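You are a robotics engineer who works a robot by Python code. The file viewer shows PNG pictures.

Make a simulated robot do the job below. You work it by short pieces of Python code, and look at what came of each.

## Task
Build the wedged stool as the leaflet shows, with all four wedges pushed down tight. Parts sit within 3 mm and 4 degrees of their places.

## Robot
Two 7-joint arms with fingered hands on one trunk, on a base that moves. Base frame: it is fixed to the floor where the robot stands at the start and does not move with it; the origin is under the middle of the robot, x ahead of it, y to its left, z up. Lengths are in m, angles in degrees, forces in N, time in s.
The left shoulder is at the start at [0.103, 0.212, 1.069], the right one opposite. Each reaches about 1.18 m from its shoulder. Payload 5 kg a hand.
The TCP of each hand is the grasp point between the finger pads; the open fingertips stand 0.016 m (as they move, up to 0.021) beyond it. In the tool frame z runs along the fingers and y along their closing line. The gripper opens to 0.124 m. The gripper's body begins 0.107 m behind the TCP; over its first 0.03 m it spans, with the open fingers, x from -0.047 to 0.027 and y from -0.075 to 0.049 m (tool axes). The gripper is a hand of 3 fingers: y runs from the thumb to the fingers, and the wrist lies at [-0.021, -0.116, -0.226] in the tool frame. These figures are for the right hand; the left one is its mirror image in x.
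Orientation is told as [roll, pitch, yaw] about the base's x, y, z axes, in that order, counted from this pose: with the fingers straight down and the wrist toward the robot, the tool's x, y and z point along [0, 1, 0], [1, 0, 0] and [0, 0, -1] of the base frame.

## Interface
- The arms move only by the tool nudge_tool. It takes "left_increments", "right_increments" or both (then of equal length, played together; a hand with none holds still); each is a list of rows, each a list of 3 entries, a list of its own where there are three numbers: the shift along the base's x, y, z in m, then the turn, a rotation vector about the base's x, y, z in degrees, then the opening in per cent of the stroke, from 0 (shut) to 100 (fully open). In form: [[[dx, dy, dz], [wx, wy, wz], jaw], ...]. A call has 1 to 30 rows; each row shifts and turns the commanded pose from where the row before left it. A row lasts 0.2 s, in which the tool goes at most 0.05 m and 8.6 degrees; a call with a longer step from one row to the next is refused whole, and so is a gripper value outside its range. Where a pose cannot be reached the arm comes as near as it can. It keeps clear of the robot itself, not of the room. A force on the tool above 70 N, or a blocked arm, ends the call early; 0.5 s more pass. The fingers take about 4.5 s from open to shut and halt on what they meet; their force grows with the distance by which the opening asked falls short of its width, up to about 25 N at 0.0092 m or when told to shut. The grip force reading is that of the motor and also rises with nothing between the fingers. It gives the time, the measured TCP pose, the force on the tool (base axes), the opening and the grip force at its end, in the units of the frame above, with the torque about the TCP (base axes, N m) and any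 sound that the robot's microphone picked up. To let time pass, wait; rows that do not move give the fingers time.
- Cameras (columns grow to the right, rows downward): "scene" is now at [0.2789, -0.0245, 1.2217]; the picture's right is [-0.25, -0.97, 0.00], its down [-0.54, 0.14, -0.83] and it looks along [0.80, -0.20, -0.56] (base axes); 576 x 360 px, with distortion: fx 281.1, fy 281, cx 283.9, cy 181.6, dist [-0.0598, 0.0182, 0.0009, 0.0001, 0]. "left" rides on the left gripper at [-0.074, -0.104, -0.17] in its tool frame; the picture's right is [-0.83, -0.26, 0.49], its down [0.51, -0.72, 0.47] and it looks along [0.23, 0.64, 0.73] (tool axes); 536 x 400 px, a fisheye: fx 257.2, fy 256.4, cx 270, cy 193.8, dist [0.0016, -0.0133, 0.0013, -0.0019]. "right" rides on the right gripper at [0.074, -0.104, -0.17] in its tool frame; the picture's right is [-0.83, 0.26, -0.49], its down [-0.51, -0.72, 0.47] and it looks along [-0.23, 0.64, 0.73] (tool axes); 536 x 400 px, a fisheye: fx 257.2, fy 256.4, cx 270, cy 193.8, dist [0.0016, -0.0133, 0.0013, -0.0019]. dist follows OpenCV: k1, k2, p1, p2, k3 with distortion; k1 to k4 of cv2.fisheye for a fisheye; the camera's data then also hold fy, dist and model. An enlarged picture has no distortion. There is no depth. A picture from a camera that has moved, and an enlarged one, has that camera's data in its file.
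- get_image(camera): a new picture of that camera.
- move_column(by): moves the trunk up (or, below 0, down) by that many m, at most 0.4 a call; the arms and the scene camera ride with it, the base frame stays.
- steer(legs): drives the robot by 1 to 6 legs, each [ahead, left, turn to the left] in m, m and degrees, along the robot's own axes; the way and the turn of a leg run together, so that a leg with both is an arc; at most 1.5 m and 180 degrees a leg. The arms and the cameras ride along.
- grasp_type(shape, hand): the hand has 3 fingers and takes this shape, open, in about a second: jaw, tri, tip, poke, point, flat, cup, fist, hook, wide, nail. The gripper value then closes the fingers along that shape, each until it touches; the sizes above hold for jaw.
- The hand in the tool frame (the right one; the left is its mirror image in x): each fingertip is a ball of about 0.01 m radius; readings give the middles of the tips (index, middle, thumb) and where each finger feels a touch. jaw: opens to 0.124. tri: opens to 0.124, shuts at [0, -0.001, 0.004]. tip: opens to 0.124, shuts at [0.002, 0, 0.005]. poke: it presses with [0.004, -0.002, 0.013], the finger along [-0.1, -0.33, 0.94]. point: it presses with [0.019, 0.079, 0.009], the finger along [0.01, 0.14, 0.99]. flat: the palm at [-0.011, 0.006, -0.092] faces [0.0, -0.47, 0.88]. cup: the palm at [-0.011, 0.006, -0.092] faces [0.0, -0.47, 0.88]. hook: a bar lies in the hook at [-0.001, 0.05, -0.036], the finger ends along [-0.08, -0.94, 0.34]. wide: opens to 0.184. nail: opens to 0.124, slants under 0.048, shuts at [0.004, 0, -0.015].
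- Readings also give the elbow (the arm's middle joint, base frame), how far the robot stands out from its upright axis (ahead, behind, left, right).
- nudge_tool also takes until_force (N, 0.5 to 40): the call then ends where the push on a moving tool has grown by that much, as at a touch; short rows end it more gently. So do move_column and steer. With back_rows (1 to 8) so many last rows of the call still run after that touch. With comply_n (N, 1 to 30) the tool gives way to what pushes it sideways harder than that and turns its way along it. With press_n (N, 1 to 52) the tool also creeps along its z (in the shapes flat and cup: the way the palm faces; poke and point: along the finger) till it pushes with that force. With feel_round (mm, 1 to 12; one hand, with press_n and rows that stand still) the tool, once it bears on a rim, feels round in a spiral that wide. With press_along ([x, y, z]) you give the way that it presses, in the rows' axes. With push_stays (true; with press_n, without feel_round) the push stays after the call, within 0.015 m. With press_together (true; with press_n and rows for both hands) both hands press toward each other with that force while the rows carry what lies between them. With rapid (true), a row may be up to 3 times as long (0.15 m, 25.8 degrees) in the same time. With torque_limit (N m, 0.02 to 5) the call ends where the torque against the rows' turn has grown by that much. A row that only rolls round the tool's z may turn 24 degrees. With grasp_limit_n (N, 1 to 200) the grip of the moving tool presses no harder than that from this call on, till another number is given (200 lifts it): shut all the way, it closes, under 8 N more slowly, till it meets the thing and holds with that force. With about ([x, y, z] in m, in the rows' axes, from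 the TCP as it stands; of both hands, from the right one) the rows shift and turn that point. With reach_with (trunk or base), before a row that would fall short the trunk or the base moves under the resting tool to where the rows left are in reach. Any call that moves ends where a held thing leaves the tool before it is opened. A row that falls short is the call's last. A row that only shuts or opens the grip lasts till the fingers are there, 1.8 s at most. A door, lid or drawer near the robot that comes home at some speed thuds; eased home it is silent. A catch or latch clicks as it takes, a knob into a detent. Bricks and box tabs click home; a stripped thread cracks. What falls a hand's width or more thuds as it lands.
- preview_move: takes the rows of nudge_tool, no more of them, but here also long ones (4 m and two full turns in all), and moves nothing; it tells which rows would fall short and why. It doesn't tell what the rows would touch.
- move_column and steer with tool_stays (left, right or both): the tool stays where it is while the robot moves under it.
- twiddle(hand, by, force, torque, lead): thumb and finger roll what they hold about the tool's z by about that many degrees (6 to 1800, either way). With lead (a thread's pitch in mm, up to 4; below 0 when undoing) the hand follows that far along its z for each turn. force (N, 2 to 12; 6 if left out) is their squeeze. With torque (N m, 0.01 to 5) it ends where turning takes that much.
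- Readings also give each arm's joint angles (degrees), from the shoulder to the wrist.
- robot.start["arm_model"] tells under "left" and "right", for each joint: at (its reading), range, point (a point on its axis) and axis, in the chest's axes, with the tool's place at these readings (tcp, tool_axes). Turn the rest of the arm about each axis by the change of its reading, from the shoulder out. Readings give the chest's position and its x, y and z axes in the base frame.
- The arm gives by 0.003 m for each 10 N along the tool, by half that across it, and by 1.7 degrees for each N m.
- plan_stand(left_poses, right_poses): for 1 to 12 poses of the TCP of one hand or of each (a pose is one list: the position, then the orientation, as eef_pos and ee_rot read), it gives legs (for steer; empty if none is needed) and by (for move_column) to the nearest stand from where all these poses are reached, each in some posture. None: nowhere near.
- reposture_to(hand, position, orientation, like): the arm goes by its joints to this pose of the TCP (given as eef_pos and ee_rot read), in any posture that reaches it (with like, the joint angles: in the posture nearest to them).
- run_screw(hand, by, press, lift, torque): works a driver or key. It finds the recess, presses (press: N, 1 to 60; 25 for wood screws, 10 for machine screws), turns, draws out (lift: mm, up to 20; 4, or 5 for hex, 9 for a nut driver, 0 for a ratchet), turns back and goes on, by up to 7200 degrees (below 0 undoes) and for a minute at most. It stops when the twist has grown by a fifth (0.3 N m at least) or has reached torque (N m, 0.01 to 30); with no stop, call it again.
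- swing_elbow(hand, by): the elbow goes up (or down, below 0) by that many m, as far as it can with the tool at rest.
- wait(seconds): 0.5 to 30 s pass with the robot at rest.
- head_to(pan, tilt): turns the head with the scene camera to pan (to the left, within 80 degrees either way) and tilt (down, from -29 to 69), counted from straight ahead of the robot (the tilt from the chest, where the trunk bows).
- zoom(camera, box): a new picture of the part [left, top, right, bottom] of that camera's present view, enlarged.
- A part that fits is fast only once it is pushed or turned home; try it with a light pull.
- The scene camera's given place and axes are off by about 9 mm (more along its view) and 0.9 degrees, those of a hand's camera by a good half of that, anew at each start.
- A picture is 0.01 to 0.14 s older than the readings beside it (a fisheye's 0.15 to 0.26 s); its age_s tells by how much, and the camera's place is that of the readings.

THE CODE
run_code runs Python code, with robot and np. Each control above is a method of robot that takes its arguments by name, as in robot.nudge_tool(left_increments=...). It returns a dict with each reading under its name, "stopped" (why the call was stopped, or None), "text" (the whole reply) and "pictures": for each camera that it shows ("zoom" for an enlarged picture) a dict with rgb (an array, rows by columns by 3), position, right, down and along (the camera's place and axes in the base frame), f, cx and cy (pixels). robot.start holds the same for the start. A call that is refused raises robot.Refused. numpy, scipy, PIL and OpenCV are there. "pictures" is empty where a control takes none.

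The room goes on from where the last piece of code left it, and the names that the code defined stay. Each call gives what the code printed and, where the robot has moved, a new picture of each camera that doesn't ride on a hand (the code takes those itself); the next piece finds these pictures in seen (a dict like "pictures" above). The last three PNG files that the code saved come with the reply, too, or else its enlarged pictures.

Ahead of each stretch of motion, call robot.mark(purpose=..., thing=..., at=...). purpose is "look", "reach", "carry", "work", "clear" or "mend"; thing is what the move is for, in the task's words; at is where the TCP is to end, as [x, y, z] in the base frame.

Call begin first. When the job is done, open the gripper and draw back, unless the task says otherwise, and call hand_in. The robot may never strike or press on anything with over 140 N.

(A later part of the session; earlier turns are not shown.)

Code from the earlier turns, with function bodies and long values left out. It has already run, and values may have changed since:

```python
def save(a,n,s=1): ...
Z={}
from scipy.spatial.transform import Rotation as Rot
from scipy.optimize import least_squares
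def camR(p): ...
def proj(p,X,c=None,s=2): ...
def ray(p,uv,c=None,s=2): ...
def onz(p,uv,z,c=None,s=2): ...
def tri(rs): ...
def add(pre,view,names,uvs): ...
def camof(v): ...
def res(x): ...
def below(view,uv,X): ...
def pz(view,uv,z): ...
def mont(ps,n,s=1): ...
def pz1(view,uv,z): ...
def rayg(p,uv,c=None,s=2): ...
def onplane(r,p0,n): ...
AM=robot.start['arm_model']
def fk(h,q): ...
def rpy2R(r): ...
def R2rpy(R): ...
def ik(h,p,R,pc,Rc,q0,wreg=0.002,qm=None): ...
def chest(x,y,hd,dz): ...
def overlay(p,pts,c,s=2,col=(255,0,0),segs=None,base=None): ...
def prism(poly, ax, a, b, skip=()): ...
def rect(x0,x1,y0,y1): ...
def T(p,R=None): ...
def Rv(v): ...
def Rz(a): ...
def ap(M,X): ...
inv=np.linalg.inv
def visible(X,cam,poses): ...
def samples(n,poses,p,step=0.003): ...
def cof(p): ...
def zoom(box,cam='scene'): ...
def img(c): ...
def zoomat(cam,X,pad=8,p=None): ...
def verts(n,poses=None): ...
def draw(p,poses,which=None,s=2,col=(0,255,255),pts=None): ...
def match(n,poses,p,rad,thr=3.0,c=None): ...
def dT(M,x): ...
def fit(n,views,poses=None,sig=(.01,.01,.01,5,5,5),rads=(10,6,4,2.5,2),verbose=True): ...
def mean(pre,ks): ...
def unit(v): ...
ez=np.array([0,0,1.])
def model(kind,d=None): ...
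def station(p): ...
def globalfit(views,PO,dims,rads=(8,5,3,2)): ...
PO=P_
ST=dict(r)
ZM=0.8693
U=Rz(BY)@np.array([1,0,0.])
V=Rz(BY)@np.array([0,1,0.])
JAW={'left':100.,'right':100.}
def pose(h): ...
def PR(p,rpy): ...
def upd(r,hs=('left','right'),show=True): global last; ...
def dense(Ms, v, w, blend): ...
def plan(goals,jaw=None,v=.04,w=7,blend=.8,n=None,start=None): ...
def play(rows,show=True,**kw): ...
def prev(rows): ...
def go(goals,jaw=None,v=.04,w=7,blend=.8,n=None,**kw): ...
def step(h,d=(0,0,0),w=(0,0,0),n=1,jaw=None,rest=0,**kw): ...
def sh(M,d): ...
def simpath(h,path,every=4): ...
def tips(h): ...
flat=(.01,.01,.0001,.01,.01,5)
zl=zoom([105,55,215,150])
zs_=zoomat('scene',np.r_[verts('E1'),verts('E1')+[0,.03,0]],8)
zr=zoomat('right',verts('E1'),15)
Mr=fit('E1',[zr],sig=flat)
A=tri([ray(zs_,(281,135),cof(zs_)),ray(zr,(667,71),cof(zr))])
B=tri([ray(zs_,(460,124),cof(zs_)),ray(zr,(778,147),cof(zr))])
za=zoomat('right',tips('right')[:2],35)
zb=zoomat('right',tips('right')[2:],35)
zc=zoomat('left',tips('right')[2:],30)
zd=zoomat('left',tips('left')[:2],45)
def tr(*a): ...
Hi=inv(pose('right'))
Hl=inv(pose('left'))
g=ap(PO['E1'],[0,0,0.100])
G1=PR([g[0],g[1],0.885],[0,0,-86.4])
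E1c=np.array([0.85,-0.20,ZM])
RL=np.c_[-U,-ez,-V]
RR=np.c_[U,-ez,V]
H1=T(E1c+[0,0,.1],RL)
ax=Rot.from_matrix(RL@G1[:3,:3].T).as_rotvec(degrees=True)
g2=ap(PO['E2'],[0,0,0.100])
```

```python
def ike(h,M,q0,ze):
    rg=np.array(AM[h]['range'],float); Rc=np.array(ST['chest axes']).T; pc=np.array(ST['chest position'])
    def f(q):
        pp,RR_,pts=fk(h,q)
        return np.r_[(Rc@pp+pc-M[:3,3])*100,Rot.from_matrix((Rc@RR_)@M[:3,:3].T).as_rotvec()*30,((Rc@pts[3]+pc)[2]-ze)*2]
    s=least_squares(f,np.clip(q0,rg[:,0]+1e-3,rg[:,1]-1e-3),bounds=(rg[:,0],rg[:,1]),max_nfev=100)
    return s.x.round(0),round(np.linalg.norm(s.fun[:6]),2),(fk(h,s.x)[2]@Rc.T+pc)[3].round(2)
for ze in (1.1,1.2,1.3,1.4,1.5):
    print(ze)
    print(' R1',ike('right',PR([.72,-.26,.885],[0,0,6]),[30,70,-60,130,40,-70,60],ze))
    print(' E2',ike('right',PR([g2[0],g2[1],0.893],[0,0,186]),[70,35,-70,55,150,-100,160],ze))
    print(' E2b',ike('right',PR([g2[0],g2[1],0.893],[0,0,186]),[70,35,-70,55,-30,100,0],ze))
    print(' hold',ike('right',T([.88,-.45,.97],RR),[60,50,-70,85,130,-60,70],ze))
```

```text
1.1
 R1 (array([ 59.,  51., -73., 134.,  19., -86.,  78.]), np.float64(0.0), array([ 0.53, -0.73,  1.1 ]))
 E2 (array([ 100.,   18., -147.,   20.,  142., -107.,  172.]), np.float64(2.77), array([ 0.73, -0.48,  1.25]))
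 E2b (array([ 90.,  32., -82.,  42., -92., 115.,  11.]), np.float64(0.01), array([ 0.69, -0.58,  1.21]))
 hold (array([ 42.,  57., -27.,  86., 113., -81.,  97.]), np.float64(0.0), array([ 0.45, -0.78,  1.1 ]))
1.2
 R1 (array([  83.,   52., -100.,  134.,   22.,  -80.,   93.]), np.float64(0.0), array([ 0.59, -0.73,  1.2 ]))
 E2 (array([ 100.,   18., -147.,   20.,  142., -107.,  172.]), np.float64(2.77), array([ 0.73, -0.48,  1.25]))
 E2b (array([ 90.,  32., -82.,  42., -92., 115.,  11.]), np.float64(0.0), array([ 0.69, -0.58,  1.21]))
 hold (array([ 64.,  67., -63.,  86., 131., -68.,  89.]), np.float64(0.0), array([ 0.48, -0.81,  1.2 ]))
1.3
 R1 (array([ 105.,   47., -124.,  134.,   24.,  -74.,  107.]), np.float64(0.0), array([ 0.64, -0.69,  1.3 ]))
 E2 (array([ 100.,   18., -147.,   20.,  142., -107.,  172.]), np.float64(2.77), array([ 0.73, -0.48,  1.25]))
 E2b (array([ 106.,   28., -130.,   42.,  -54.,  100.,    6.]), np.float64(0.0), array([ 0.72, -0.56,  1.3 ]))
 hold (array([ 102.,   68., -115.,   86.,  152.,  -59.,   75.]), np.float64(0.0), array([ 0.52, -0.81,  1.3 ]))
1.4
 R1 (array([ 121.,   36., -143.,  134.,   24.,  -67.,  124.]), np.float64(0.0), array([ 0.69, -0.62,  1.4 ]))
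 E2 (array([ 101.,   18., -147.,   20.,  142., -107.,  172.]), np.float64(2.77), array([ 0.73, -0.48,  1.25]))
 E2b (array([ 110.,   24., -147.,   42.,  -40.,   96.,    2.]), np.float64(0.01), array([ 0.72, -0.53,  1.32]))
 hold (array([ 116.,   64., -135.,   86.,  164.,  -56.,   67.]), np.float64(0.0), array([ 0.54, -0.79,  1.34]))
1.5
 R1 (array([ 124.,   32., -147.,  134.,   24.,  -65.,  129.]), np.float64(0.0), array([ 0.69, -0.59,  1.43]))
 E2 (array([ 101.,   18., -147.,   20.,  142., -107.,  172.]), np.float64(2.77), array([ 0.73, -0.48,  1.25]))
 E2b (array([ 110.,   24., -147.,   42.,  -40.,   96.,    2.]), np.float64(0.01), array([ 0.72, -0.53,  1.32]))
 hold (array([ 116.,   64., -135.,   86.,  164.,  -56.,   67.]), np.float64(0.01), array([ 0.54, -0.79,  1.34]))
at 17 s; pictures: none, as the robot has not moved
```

```python
def jpath(h,q1,q0=None,n=8):
    q0=np.array(ST[h+'_joint angles'] if q0 is None else q0,float); Rc=np.array(ST['chest axes']).T; pc=np.array(ST['chest position'])
    for s in np.linspace(0,1,n+1):
        p,R,pts=fk(h,q0+(np.array(q1)-q0)*s); pts=pts@Rc.T+pc
        print((Rc@p+pc).round(2),R2rpy(Rc@R).round(0),'elbow',pts[3].round(2),'wrist',pts[5].round(2))
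RO=0.025
gr=ap(PO['R1'],[0,-RO,0]); print(gr)
PR1=PR([gr[0]+.01,gr[1]-.14,0.96],[0,0,6.2])
q1=ike('right',PR1,[70,50,-85,134,20,-85,85],1.17); print(q1); jpath('right',q1[0])
```

```text
[ 0.7198 -0.2594  0.878 ]
(array([ 43.,  69., -44., 140.,  33., -76.,  64.]), np.float64(0.0), array([ 0.42, -0.83,  1.17]))
[ 0.97 -0.28  0.9 ] [-0.  0.  1.] elbow [ 0.69 -0.61  1.41] wrist [ 0.85 -0.3   1.13]
[ 0.98 -0.45  0.97] [-9. -5. -5.] elbow [ 0.63 -0.68  1.47] wrist [ 0.85 -0.42  1.18]
[ 0.95 -0.58  1.02] [-15.  -7. -11.] elbow [ 0.55 -0.75  1.5 ] wrist [ 0.81 -0.52  1.22]
[ 0.89 -0.67  1.03] [-16.  -7. -16.] elbow [ 0.47 -0.81  1.49] wrist [ 0.76 -0.59  1.24]
[ 0.83 -0.7   1.01] [-15.  -5. -19.] elbow [ 0.4  -0.85  1.45] wrist [ 0.71 -0.62  1.23]
[ 0.78 -0.68  0.98] [-12.  -2. -19.] elbow [ 0.36 -0.87  1.38] wrist [ 0.68 -0.62  1.2 ]
[ 0.76 -0.61  0.95] [ -8.   1. -14.] elbow [ 0.35 -0.87  1.3 ] wrist [ 0.65 -0.57  1.18]
[ 0.74 -0.51  0.95] [-3.  2. -5.] elbow [ 0.37 -0.86  1.23] wrist [ 0.63 -0.51  1.17]
[ 0.73 -0.39  0.96] [ 1. -0.  7.] elbow [ 0.42 -0.83  1.17] wrist [ 0.62 -0.43  1.19]
at 17 s; pictures: none, as the robot has not moved
```

```python
for P_,ze in (([.73,-.45,.98],1.3),([.73,-.50,.98],1.25),([.72,-.45,.98],1.36)):
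    q1=ike('right',PR(P_,[0,0,6.2]),[43,69,-44,140,33,-76,64],ze); print(q1); jpath('right',q1[0],n=4)
for q in ([-10,90,10,135,55,-60,60],[0,80,5,135,55,-65,55]):
    Rc=np.array(ST['chest axes']).T; pc=np.array(ST['chest position'])
    p,R,_=fk('right',q); p=Rc@p+pc; print(p,R2rpy(Rc@R))
    qq,e,pts=ik('right',np.array([.72,-.53,1.0]),rpy2R([0,0,6]),pc,Rc,np.array(q,float)); print(qq.round(0),e); jpath('right',qq,n=4)
```

```text
(array([ 88.,  83., -92., 140.,  37., -63.,  71.]), np.float64(0.0), array([ 0.4 , -0.86,  1.3 ]))
[ 0.97 -0.28  0.9 ] [-0.  0.  1.] elbow [ 0.69 -0.61  1.41] wrist [ 0.85 -0.3   1.13]
[ 0.95 -0.64  1.07] [-17. -11. -13.] elbow [ 0.52 -0.74  1.55] wrist [ 0.81 -0.56  1.27]
[ 0.8  -0.78  1.07] [-15.  -8. -25.] elbow [ 0.35 -0.84  1.52] wrist [ 0.69 -0.69  1.27]
[ 0.74 -0.67  0.98] [ -5.  -0. -19.] elbow [ 0.31 -0.88  1.38] wrist [ 0.63 -0.63  1.2 ]
[ 0.73 -0.45  0.98] [-0.  0.  6.] elbow [ 0.4  -0.86  1.3 ] wrist [ 0.61 -0.49  1.2 ]
(array([  5.,  81.,  -4., 138.,  42., -63.,  57.]), np.float64(0.0), array([ 0.33, -0.87,  1.25]))
[ 0.97 -0.28  0.9 ] [-0.  0.  1.] elbow [ 0.69 -0.61  1.41] wrist [ 0.85 -0.3   1.13]
[ 0.95 -0.48  0.98] [-10.  -3.  -3.] elbow [ 0.59 -0.73  1.47] wrist [ 0.82 -0.46  1.2 ]
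[ 0.87 -0.6   1.01] [-12.  -2.  -6.] elbow [ 0.47 -0.82  1.45] wrist [ 0.75 -0.56  1.23]
[ 0.79 -0.6   0.99] [-8.  0. -4.] elbow [ 0.38 -0.87  1.37] wrist [ 0.67 -0.58  1.22]
[ 0.73 -0.5   0.98] [ 0. -0.  6.] elbow [ 0.33 -0.87  1.25] wrist [ 0.62 -0.53  1.21]
(array([ 136.,   79., -143.,  141.,   35.,  -58.,   79.]), np.float64(0.0), array([ 0.42, -0.86,  1.36]))
[ 0.97 -0.28  0.9 ] [-0.  0.  1.] elbow [ 0.69 -0.61  1.41] wrist [ 0.85 -0.3   1.13]
[ 0.93 -0.73  1.11] [-18. -14. -20.] elbow [ 0.47 -0.76  1.58] wrist [ 0.79 -0.63  1.3 ]
[ 0.74 -0.84  1.04] [ -7.  -7. -36.] elbow [ 0.27 -0.86  1.49] wrist [ 0.63 -0.75  1.25]
[ 0.73 -0.61  0.94] [  6.   2. -20.] elbow [ 0.3  -0.88  1.33] wrist [ 0.62 -0.62  1.17]
[ 0.72 -0.45  0.98] [-0. -0.  7.] elbow [ 0.42 -0.85  1.36] wrist [ 0.61 -0.48  1.21]
[ 0.7174 -0.5203  0.9847] [2.684  8.9966 1.9622]
[-17.  77.  22. 139.  47. -64.  49.] 0.0006132571572922194
[ 0.97 -0.28  0.9 ] [-0.  0.  1.] elbow [ 0.69 -0.61  1.41] wrist [ 0.85 -0.3   1.13]
[ 0.94 -0.45  0.96] [-7. -1. -2.] elbow [ 0.6  -0.73  1.44] wrist [ 0.82 -0.44  1.19]
[ 0.87 -0.55  0.99] [-8.  0. -3.] elbow [ 0.48 -0.82  1.42] wrist [ 0.75 -0.53  1.22]
[ 0.79 -0.57  1.  ] [-6.  2. -1.] elbow [ 0.37 -0.87  1.35] wrist [ 0.68 -0.57  1.23]
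[ 0.72 -0.53  1.  ] [-0.  0.  6.] elbow [ 0.29 -0.87  1.23] wrist [ 0.61 -0.56  1.23]
[ 0.723  -0.5087  0.989 ] [6.4456 7.3063 1.7553]
[-10.  72.  18. 139.  47. -68.  45.] 0.0005944860098369094
[ 0.97 -0.28  0.9 ] [-0.  0.  1.] elbow [ 0.69 -0.61  1.41] wrist [ 0.85 -0.3   1.13]
[ 0.94 -0.47  0.97] [-8. -2. -3.] elbow [ 0.59 -0.74  1.45] wrist [ 0.82 -0.45  1.2 ]
[ 0.87 -0.57  1.  ] [-10.  -0.  -5.] elbow [ 0.47 -0.83  1.42] wrist [ 0.75 -0.55  1.23]
[ 0.78 -0.59  1.  ] [-7.  1. -2.] elbow [ 0.35 -0.87  1.33] wrist [ 0.67 -0.58  1.23]
[ 0.72 -0.53  1.  ] [-0.  0.  6.] elbow [ 0.28 -0.86  1.2 ] wrist [ 0.61 -0.56  1.23]
at 17 s; pictures: none, as the robot has not moved
```

```python
robot.mark(purpose='reach',thing='first end of the stool',at=[float(g[0]),float(g[1]),0.88])
upd(robot.grasp_type(shape='wide',hand='left'),('left',)); JAW['left']=100.
G1=PR([g[0],g[1],0.925],[0,0,-86.4])
go({'right':[PR([.93,-.40,.98],[0,0,3]),PR([.86,-.50,1.0],[0,0,6])],'left':[sh(G1,[-.015,.02,.06]),G1]},jaw={'left':85})
print(robot.reposture_to(hand='right',position=[.73,-.49,1.0],orientation=[0,0,6],like=[-17,77,22,139,47,-64,49])['stopped'])
upd(robot.grasp_type(shape='jaw',hand='right'))
L4=img('left');R4=img('right')
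save(draw(L4,PO,['E1'],pts=tips('left')),'a.png');save(draw(zoomat('scene',np.r_[verts('E1'),tips('left')+[0,0,.05]],10),PO,['E1'],pts=tips('left')),'b.png')
save(draw(zoomat('right',np.r_[verts('E1'),tips('left')+[0,0,.05]],10),PO,['E1'],pts=tips('left')),'c.png')
```

```text
time_s: 17.8 | left_eef_pos: [0.8211, -0.0319, 1.1389] | left_ee_rot: [-0.1, -0.1, -83.9] | left_contact_force: [-0.3, -0.7, 0.0] | left_moment: [-0.01, -0.02, -0.02] | left_finger_gap: 0.1753 | left_gripper_force: 0.0 | left_fingertips: [[-0.0088, 0.1009, -0.0182], [0.0153, 0.0973, -0.0145], [0.0008, -0.1008, -0.0154]] | left_joint angles: [73.0, 36.3, -38.6, 104.6, 90.9, -93.0, -33.4] | left_elbow: [0.532, 0.3169, 1.1327]
time_s: 20.4 | left_eef_pos: [0.9585, -0.2061, 0.9259] | left_ee_rot: [0.1, 0.0, -86.4] | left_contact_force: [0.3, 0.4, 0.1] | left_moment: [0.0, -0.01, -0.01] | left_finger_gap: 0.156 | left_gripper_force: 0.0 | left_fingertips: [[-0.008, 0.0879, -0.0059], [0.0156, 0.0883, -0.0067], [-0.0001, -0.0877, -0.0073]] | left_joint angles: [71.5, 13.4, -51.7, 72.3, 76.2, -78.2, -50.2] | left_elbow: [0.6054, 0.1481, 1.0812] | right_eef_pos: [0.8585, -0.4988, 0.9987] | right_ee_rot: [0.2, -0.1, 5.8] | right_contact_force: [1.0, 0.0, -0.4] | right_moment: [-0.02, -0.01, 0.03] | right_finger_gap: 0.184 | right_gripper_force: 0.1 | right_fingertips: [[0.0095, 0.1008, -0.02], [-0.0158, 0.1019, -0.0172], [-0.0009, -0.103, -0.0197]] | right_joint angles: [-31.6, 114.4, 23.9, 121.3, 48.1, -39.8, 75.2] | right_elbow: [0.489, -0.809, 1.4505] | left joints allow a turn about the tool's z of: [120.0, -140.0] | right joints allow a turn about the tool's z of: [130.0, -30.0]
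None
time_s: 23.2 | left_eef_pos: [0.9587, -0.206, 0.9264] | left_ee_rot: [0.2, -0.1, -86.4] | left_contact_force: [-1.0, -0.4, 0.2] | left_moment: [0.0, 0.0, 0.01] | left_finger_gap: 0.1561 | left_gripper_force: 0.1 | left_fingertips: [[-0.008, 0.0879, -0.0059], [0.0156, 0.0883, -0.0067], [-0.0004, -0.089, -0.0081]] | left_joint angles: [71.5, 13.5, -51.6, 72.5, 76.2, -78.2, -50.2] | left_elbow: [0.6054, 0.1481, 1.0812] | right_eef_pos: [0.7304, -0.4903, 0.9998] | right_ee_rot: [0.2, 0.1, 6.1] | right_contact_force: [-0.4, -0.5, 1.1] | right_moment: [-0.02, -0.01, 0.02] | right_finger_gap: 0.119 | right_gripper_force: 0.0 | right_fingertips: [[0.0082, 0.0722, 0.0026], [-0.0161, 0.0767, 0.0029], [0.0026, -0.0743, 0.0024]] | right_joint angles: [-35.4, 92.7, 33.3, 138.9, 42.3, -57.1, 66.7] | right_elbow: [0.367, -0.8704, 1.336]
at 23 s; pictures: scene, a.png, b.png, c.png
```

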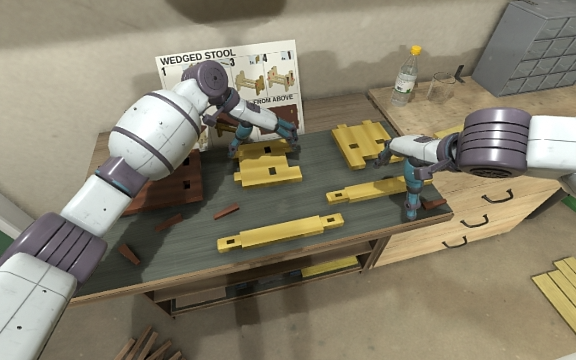

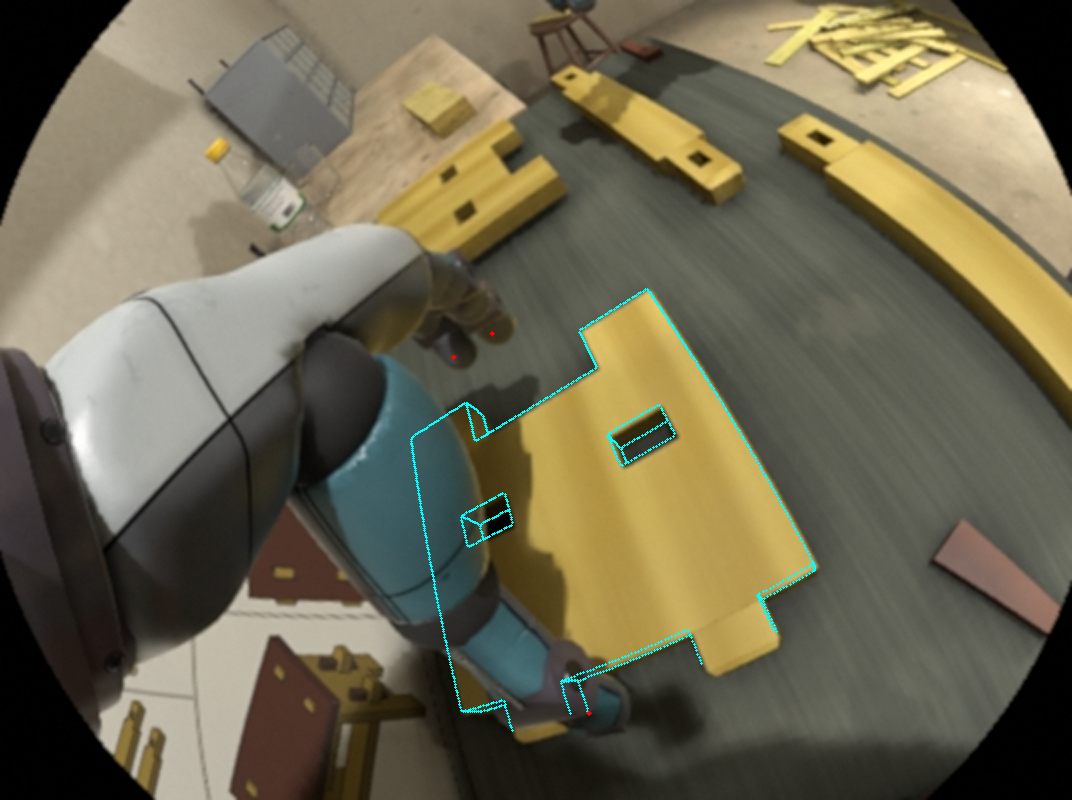

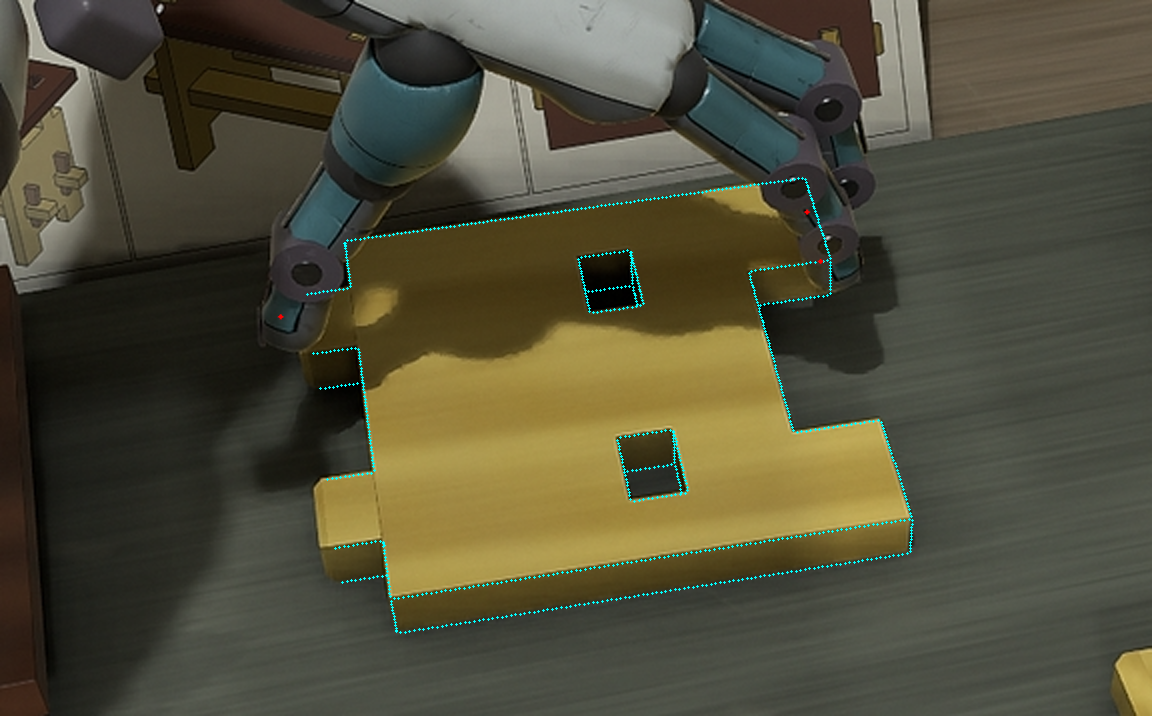

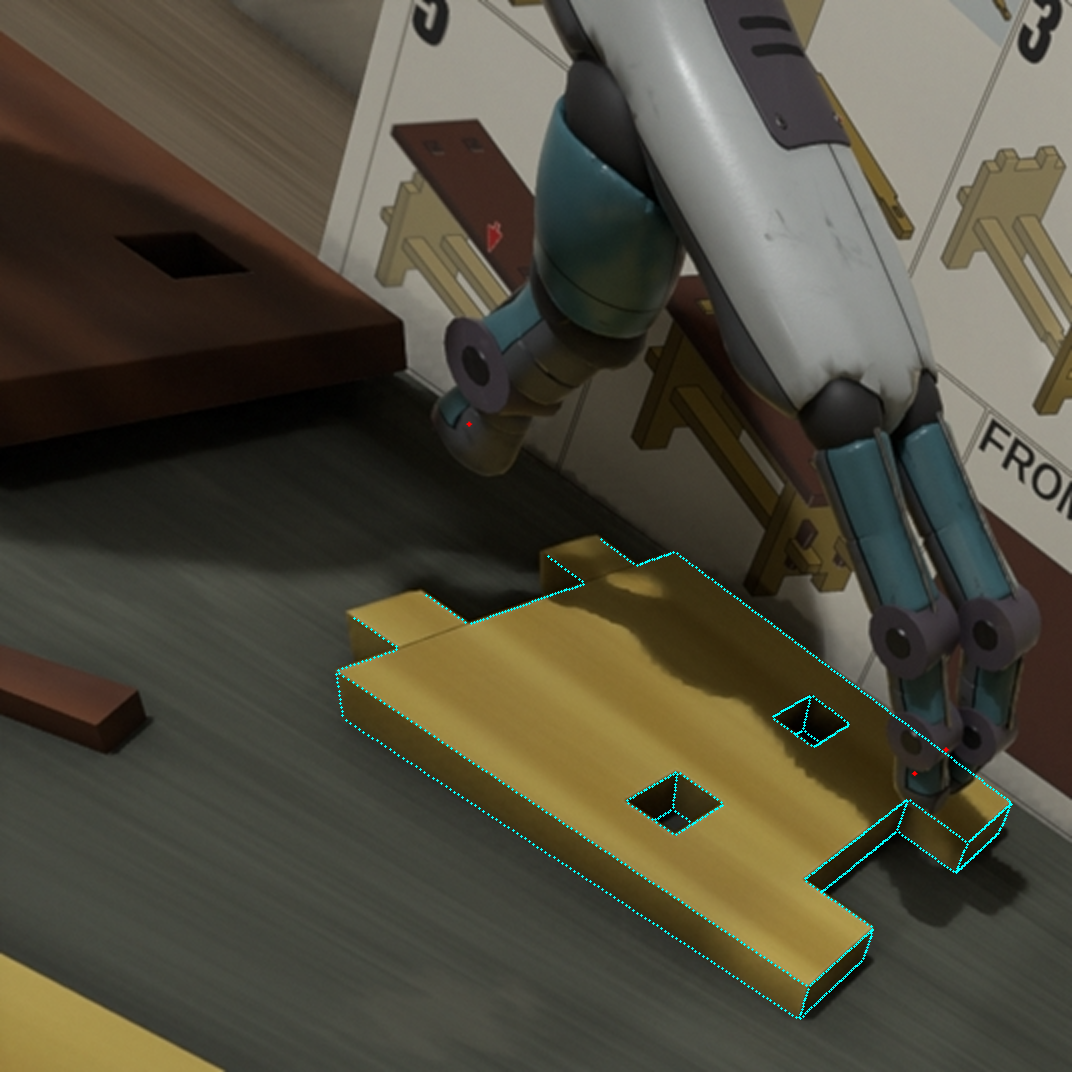

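```python
JAW['right']=100.
Z['L4E1']=zoomat('left',verts('E1'),10); Z['R5E1']=zoomat('right',verts('E1'),10); Z['s5E1']=zoomat('scene',verts('E1'),10)
Z['R5R2']=zoomat('right',ap(PO['R2'],[[0,.16,0],[0,0,0]]),25); Z['L4R2']=zoomat('left',verts('R2'),10); Z['L4E2']=zoomat('left',verts('E2'),10);Z['R5R1']=zoomat('right',ap(PO['R1'],[[0,-.16,0],[0,-.02,0]]),25)
for k in ('L4E1','R5E1','s5E1','R5R2','L4R2','R5R1'): fit(k[2:],[Z[k]])
G1=PR([g[0]-.002,g[1],0.892],[0,0,-86.4])
go({'left':G1},jaw={'left':82},v=.02)
step('left',[0,0,-.018],n=6,until_force=3)
save(draw(zoomat('right',np.r_[verts('E1'),tips('left')+[0,0,.05]],10),PO,['E1'],pts=tips('left')),'c.png')
```

```text
E1 d mm [-1.2  2.6 -0.2] deg [-0.04  0.08 -0.04] n [289] med 0.08
E1 d mm [0.3 0.3 0. ] deg [ 0.01 -0.18 -0.04] n [440] med 0.11
E1 d mm [ 0.8  0.4 -0.2] deg [0.03 0.08 0.  ] n [382] med 0.12
R2 d mm [-0.5 -0.1 -0.6] deg [ 0.26 -0.56  0.07] n [250] med 0.15
R2 d mm [ 5.5 25.2 16.5] deg [ 1.22 -8.12 -0.24] n [304] med 0.21
R1 d mm [-0.5 -0.1 -0.6] deg [-0.17 -0.27 -0.09] n [245] med 0.12
time_s: 24.4 | left_eef_pos: [0.9575, -0.2083, 0.8905] | left_ee_rot: [0.1, -0.1, -86.4] | left_contact_force: [0.1, -0.5, -0.3] | left_moment: [0.0, -0.04, 0.02] | left_finger_gap: 0.1515 | left_gripper_force: 0.1 | left_fingertips: [[-0.0079, 0.0837, -0.005], [0.0155, 0.0851, -0.0036], [0.0, -0.0863, -0.0066]] | left_joint angles: [69.7, 12.9, -52.1, 70.4, 75.3, -76.2, -52.5] | left_elbow: [0.5949, 0.1385, 1.0687] | left joints allow a turn about the tool's z of: [120.0, -150.0]
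time_s: 26.3 | left_eef_pos: [0.9565, -0.2082, 0.8766] | left_ee_rot: [0.1, -0.2, -86.4] | left_contact_force: [0.8, 0.1, -0.2] | left_moment: [-0.03, 0.0, 0.03] | left_finger_gap: 0.1515 | left_gripper_force: 0.0 | left_fingertips: [[-0.0079, 0.0837, -0.005], [0.0155, 0.0851, -0.0036], [0.0, -0.0863, -0.0066]] | left_touch: [-, [0.011, 0.0894, 0.0075], -] | left_joint angles: [69.0, 12.6, -52.1, 69.4, 75.0, -75.4, -53.6] | left_elbow: [0.5929, 0.1355, 1.064] | left joints allow a turn about the tool's z of: [110.0, -170.0] | stopped in row 6 (left hand): the force on the tool changed by as much as was asked; the commanded pose now lies on the row's line, as far along as the tool got
STOPPED stopped in row 6 (left hand): the force on the tool changed by as much as was asked; the commanded pose now lies on the row's line, as far along as the tool got
at 26 s; pictures: scene, c.png
```

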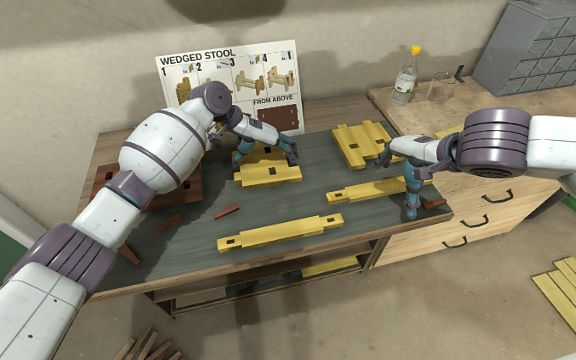

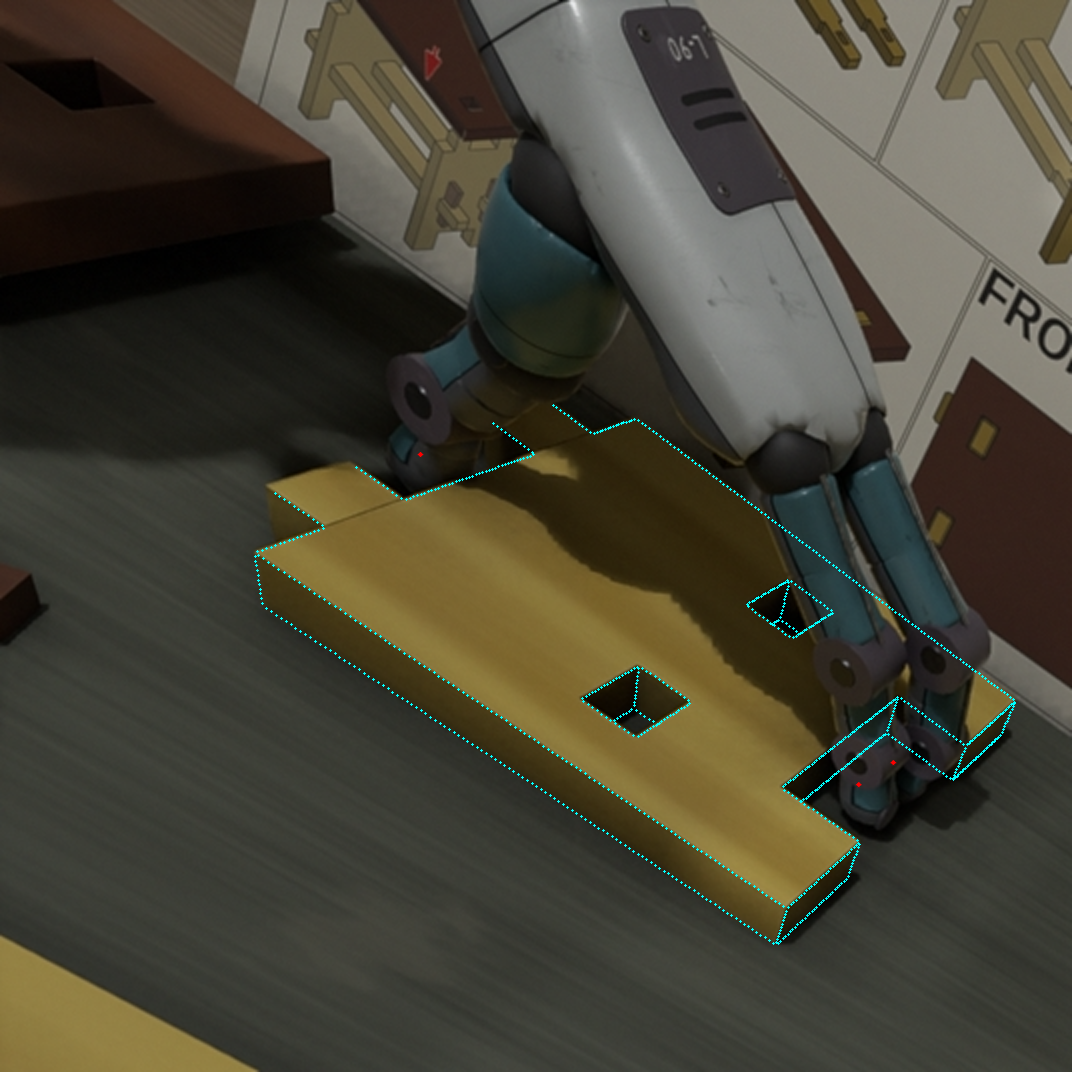

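```python
play({'left':[[[0,0,.003],[0,0,0],79.],[[0,0,0],[0,0,0],60.],[[0,0,0],[0,0,0],60.]]})
robot.mark(purpose='carry',thing='first end of the stool',at=[0.85,-0.20,0.969])
step('left',[-.005,0,.03],n=3,rest=2)
zs_=zoomat('scene',np.r_[verts('E1'),tips('left')+[0,0,.05]],10); zr=zoomat('right',np.r_[verts('E1'),tips('left')+[0,0,.05]],10)
PO['E1']=sh(PO['E1'],[-.005,0,.03])
PO['E1']=fit('E1',[zs_,zr])
save(draw(zs_,PO,['E1'],pts=tips('left')),'b.png');save(draw(zr,PO,['E1'],pts=tips('left')),'c.png')
print(inv(pose('left'))@PO['E1'])
```

```text
time_s: 27.8 | left_eef_pos: [0.9546, -0.2111, 0.884] | left_ee_rot: [-0.1, -0.4, -86.2] | left_contact_force: [-0.1, 0.4, 10.9] | left_mean force: [-0.38, 1.34, 10.54] | left_moment: [-0.27, 0.08, 0.11] | left_finger_gap: 0.1302 | left_gripper_force: 24.8 | left_fingertips: [[-0.0076, 0.076, 0.0021], [0.0162, 0.0741, 0.0036], [0.001, -0.0826, -0.0018]] | left_touch: [[-0.0088, 0.0662, -0.0031], [0.0157, 0.0661, 0.0026], [0.0005, -0.0737, -0.004]] | left_joint angles: [69.2, 12.7, -51.9, 69.8, 75.3, -75.8, -53.0] | left_elbow: [0.594, 0.1368, 1.0621] | left joints allow a turn about the tool's z of: [110.0, -170.0]
time_s: 29.1 | left_eef_pos: [0.9524, -0.208, 0.9085] | left_ee_rot: [-0.1, 0.2, -86.3] | left_contact_force: [-0.4, 0.8, 0.5] | left_mean force: [-0.23, 0.21, -0.05] | left_moment: [0.03, 0.01, -0.02] | left_finger_gap: 0.1121 | left_gripper_force: 0.1 | left_fingertips: [[-0.0083, 0.0538, 0.0081], [0.0156, 0.064, 0.0051], [0.0001, -0.0625, 0.0039]] | left_joint angles: [70.1, 13.3, -51.7, 72.5, 75.1, -77.6, -50.5] | left_elbow: [0.5992, 0.1467, 1.0713] | left joints allow a turn about the tool's z of: [120.0, -160.0] | stopped in row 5 (left hand): the held thing left the tool; the commanded pose is now the measured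 one
STOPPED stopped in row 5 (left hand): the held thing left the tool; the commanded pose is now the measured one
E1 d mm [ 1.6  0.5 -2.3] deg [-1.84 -7.07 -2.08] n [171, 142] med 0.43
[[ 0.9918  0.1216  0.0404  0.0027]
 [ 0.0351  0.0455 -0.9984  0.1001]
 [-0.1232  0.9915  0.0408  0.0025]
 [ 0.      0.      0.      1.    ]]
at 29 s; pictures: scene, b.png, c.png
```

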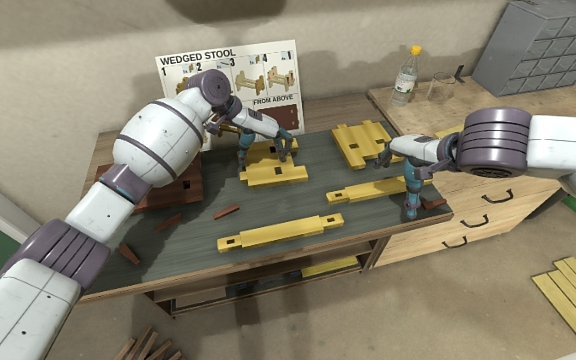

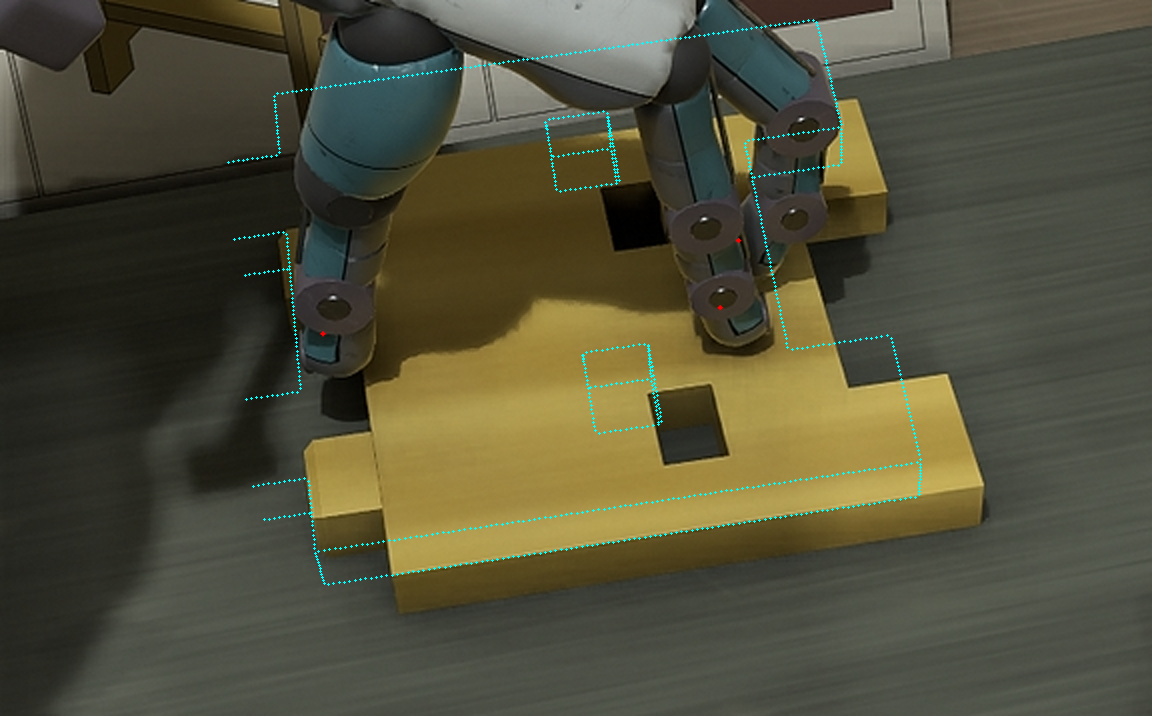

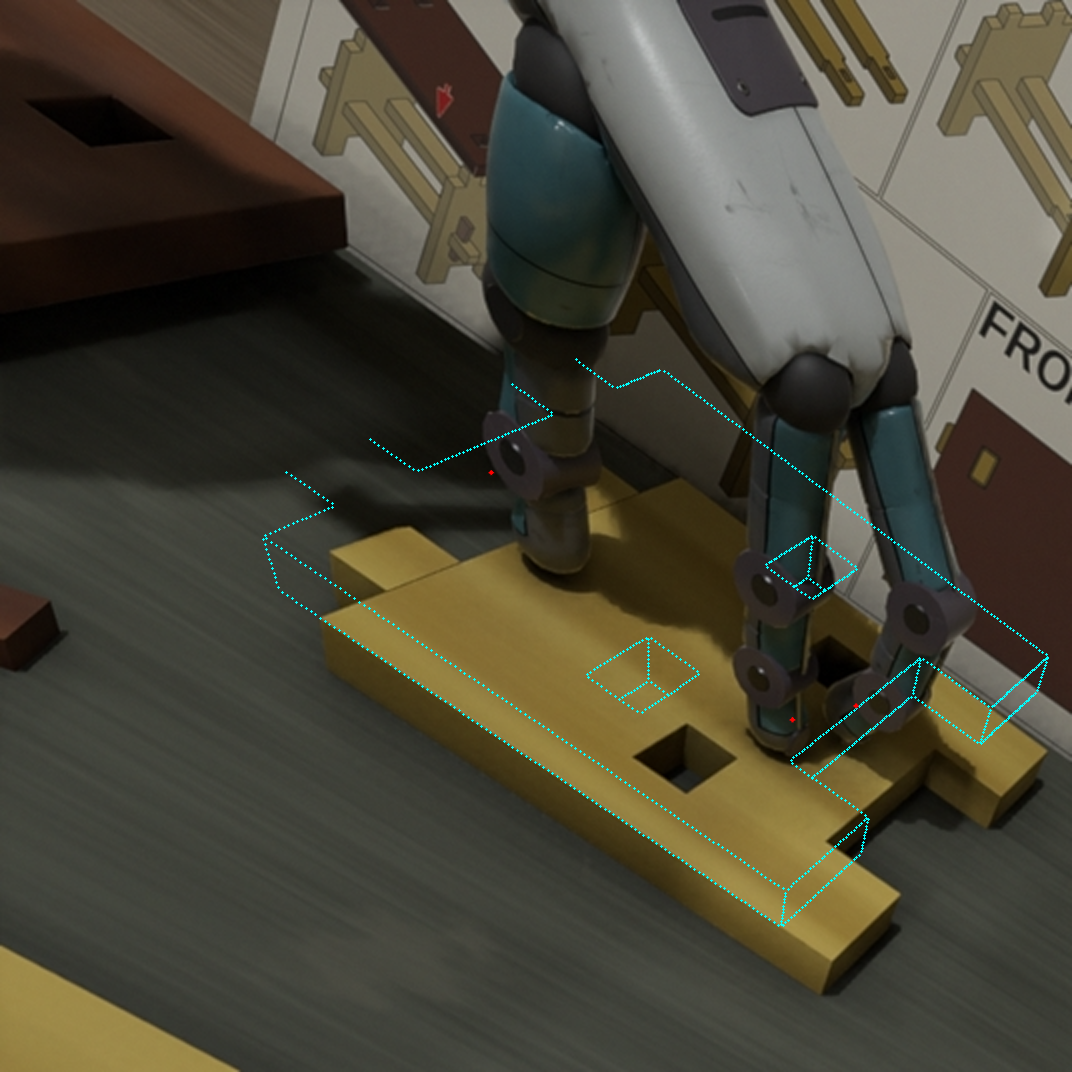

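```python
upd(robot.wait(seconds=0.5),('left',))
def search(n,views,M0,dirs,rng,poses=None,rad=3):
    import itertools
    best=[];poses=dict(poses or PO)
    for c in itertools.product(*rng):
        x=np.array(c)@np.array(dirs,float); poses[n]=dT(M0,x)
        best.append((sum(len(m[0]) for m in [match(n,{n:poses[n]},p,rad,thr=6) for p in views] if m is not None),c,poses[n]))
    best.sort(key=lambda b:-b[0]); print([(b[0],np.round(b[1],4)) for b in best[:2]]); return best[0][2]
PO['E1']=Mr
zs_=zoomat('scene',verts('E1'),14); zr=zoomat('right',verts('E1'),20); zl=zoomat('left',verts('E1'),10)
PO['E1']=search('E1',[zs_],Mr,[[1,0,0,0,0,0],[0,1,0,0,0,0],[0,0,0,0,0,1]],[np.arange(-.02,.011,.003),np.arange(-.027,.004,.003),np.radians([-2,0,2])])
PO['E1']=fit('E1',[zs_,zr],sig=flat); print(PO['E1'])
save(draw(zs_,PO,['E1'],pts=tips('left')),'b.png');save(draw(zr,PO,['E1'],pts=tips('left')),'c.png')
```

```text
time_s: 29.6 | left_eef_pos: [0.9526, -0.2082, 0.9086] | left_ee_rot: [-0.1, 0.3, -86.3] | left_contact_force: [0.1, 0.3, -0.1] | left_mean force: [0.37, 0.17, -0.06] | left_moment: [-0.01, -0.03, 0.0] | left_finger_gap: 0.1122 | left_gripper_force: 0.1 | left_fingertips: [[-0.0081, 0.0629, 0.0062], [0.0156, 0.064, 0.0051], [-0.0003, -0.0659, 0.0039]] | left_joint angles: [70.1, 13.3, -51.7, 72.5, 75.1, -77.7, -50.5] | left_elbow: [0.5992, 0.1467, 1.0713]
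[(363, array([-0.002, -0.018,  0.   ])), (354, array([-0.002, -0.015,  0.   ]))]
E1 d mm [1.5 1.8 0. ] deg [ 0.   -0.   -0.17] n [361, 410] med 0.16
[[ 0.9982 -0.0001 -0.0598  0.9644]
 [ 0.0598 -0.      0.9982 -0.3244]
 [-0.0001 -1.      0.      0.878 ]
 [ 0.      0.      0.      1.    ]]
at 30 s; pictures: scene, b.png, c.png
```

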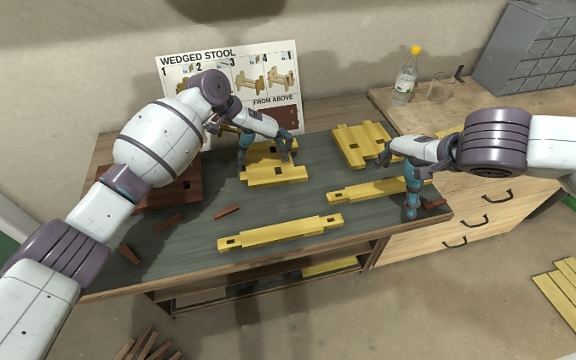

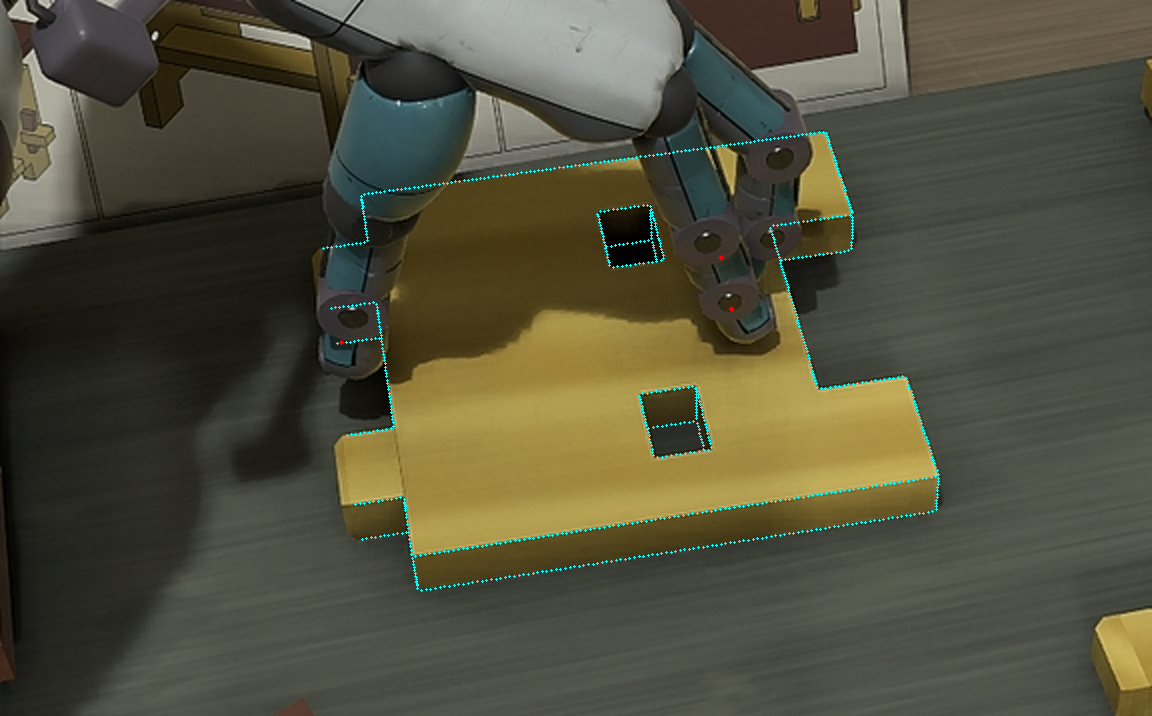

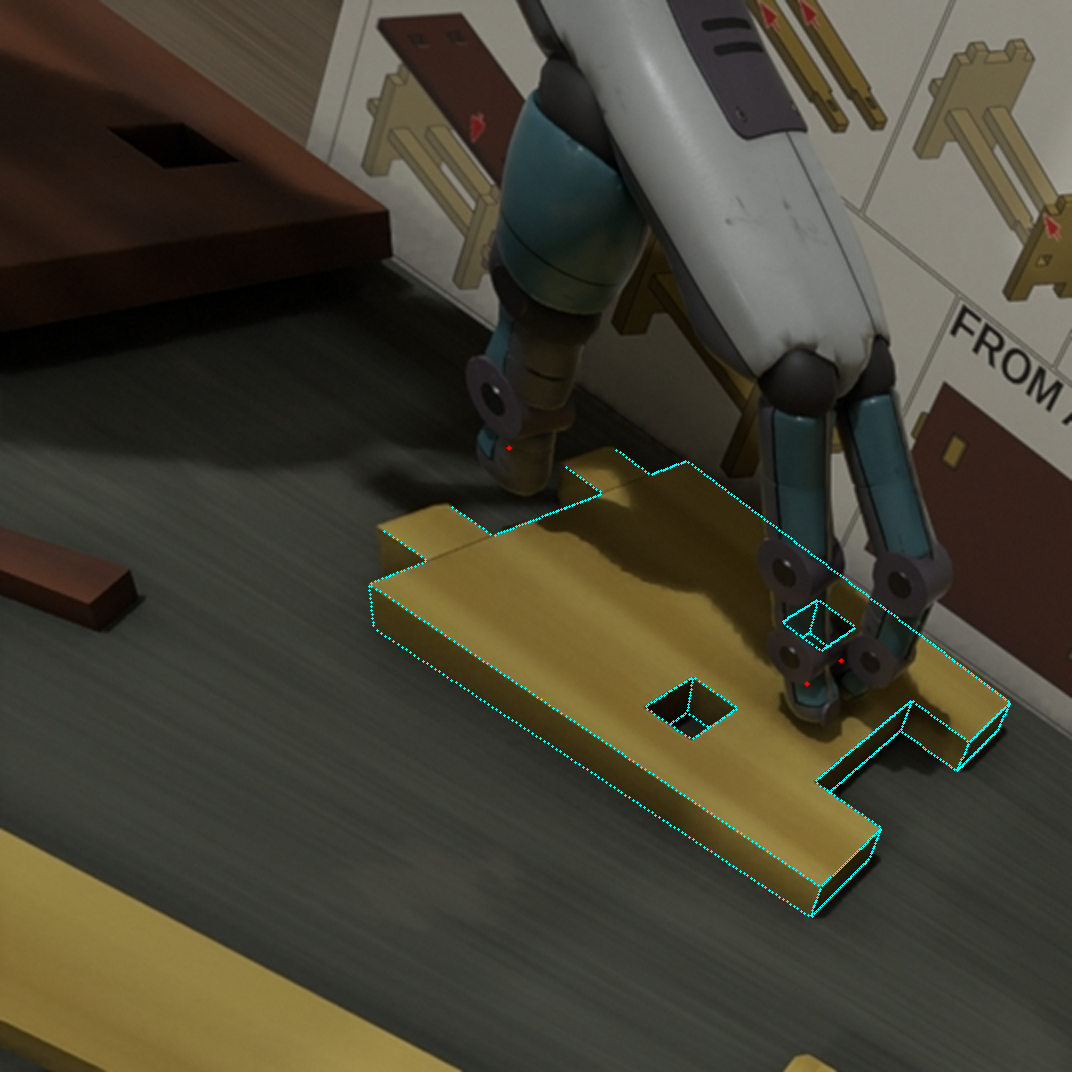

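```python
g=ap(PO['E1'],[0,0,0.100])
robot.mark(purpose='mend',thing='first end of the stool',at=[float(g[0]),float(g[1]),0.879])
JAW['left']=60.
G1=T([g[0]-.003,g[1]-.001,0.905],Rv(Rz(3.4)@np.array([-1.3,0,0]))@rpy2R([0,0,-86.6]))
print(ap(G1,[[0,.08,0],[0,-.08,0]]))
rows,_=plan({'left':G1},jaw={'left':82},n=4)
rows['left']+=[[[0,0,0],[0,0,0],82.]]*2+[[[0,0,-.008],[0,0,0],82.]]*3
play(rows)
play({'left':[[[0,0,0],[0,0,0],68.]]*3},grasp_limit_n=10,press_n=4)
save(draw(zoomat('right',np.r_[tips('left'),tips('left')+[0,0,.06]],14),{},pts=tips('left')),'c.png')
save(draw(zoomat('scene',np.r_[tips('left'),tips('left')+[0,0,.06]],10),{},pts=tips('left')),'b.png')
```

```text
[[ 0.9602 -0.3054  0.9068]
 [ 0.9507 -0.1458  0.9032]]
time_s: 31.7 | left_eef_pos: [0.9555, -0.2267, 0.8813] | left_ee_rot: [0.0, -1.1, -87.0] | left_contact_force: [0.2, -1.0, -0.8] | left_moment: [0.0, 0.0, -0.01] | left_finger_gap: 0.1509 | left_gripper_force: 0.1 | left_fingertips: [[-0.0082, 0.0853, -0.0045], [0.0163, 0.0858, -0.0036], [0.0001, -0.0861, -0.0049]] | left_joint angles: [68.9, 11.3, -51.7, 69.1, 75.0, -75.4, -53.6] | left_elbow: [0.5942, 0.1225, 1.0633] | left joints allow a turn about the tool's z of: [110.0, -170.0]
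time_s: 33.5 | left_eef_pos: [0.9555, -0.2267, 0.8811] | left_ee_rot: [0.1, -1.0, -87.0] | left_contact_force: [0.9, 1.1, 5.2] | left_mean force: [0.06, 1.13, 5.55] | left_moment: [0.05, 0.04, -0.03] | left_finger_gap: 0.1392 | left_gripper_force: 10.0 | left_fingertips: [[-0.0084, 0.0777, -0.0005], [0.0151, 0.0784, 0.0008], [-0.0005, -0.078, -0.0023]] | left_touch: [[-0.0088, 0.0701, -0.0054], [0.016, 0.0705, 0.0012], [-0.0008, -0.0702, -0.0062]] | left_joint angles: [68.9, 11.2, -51.7, 69.0, 74.9, -75.4, -53.6] | left_elbow: [0.5942, 0.1225, 1.0633] | left joints allow a turn about the tool's z of: [110.0, -170.0]
at 34 s; pictures: scene, c.png, b.png
```

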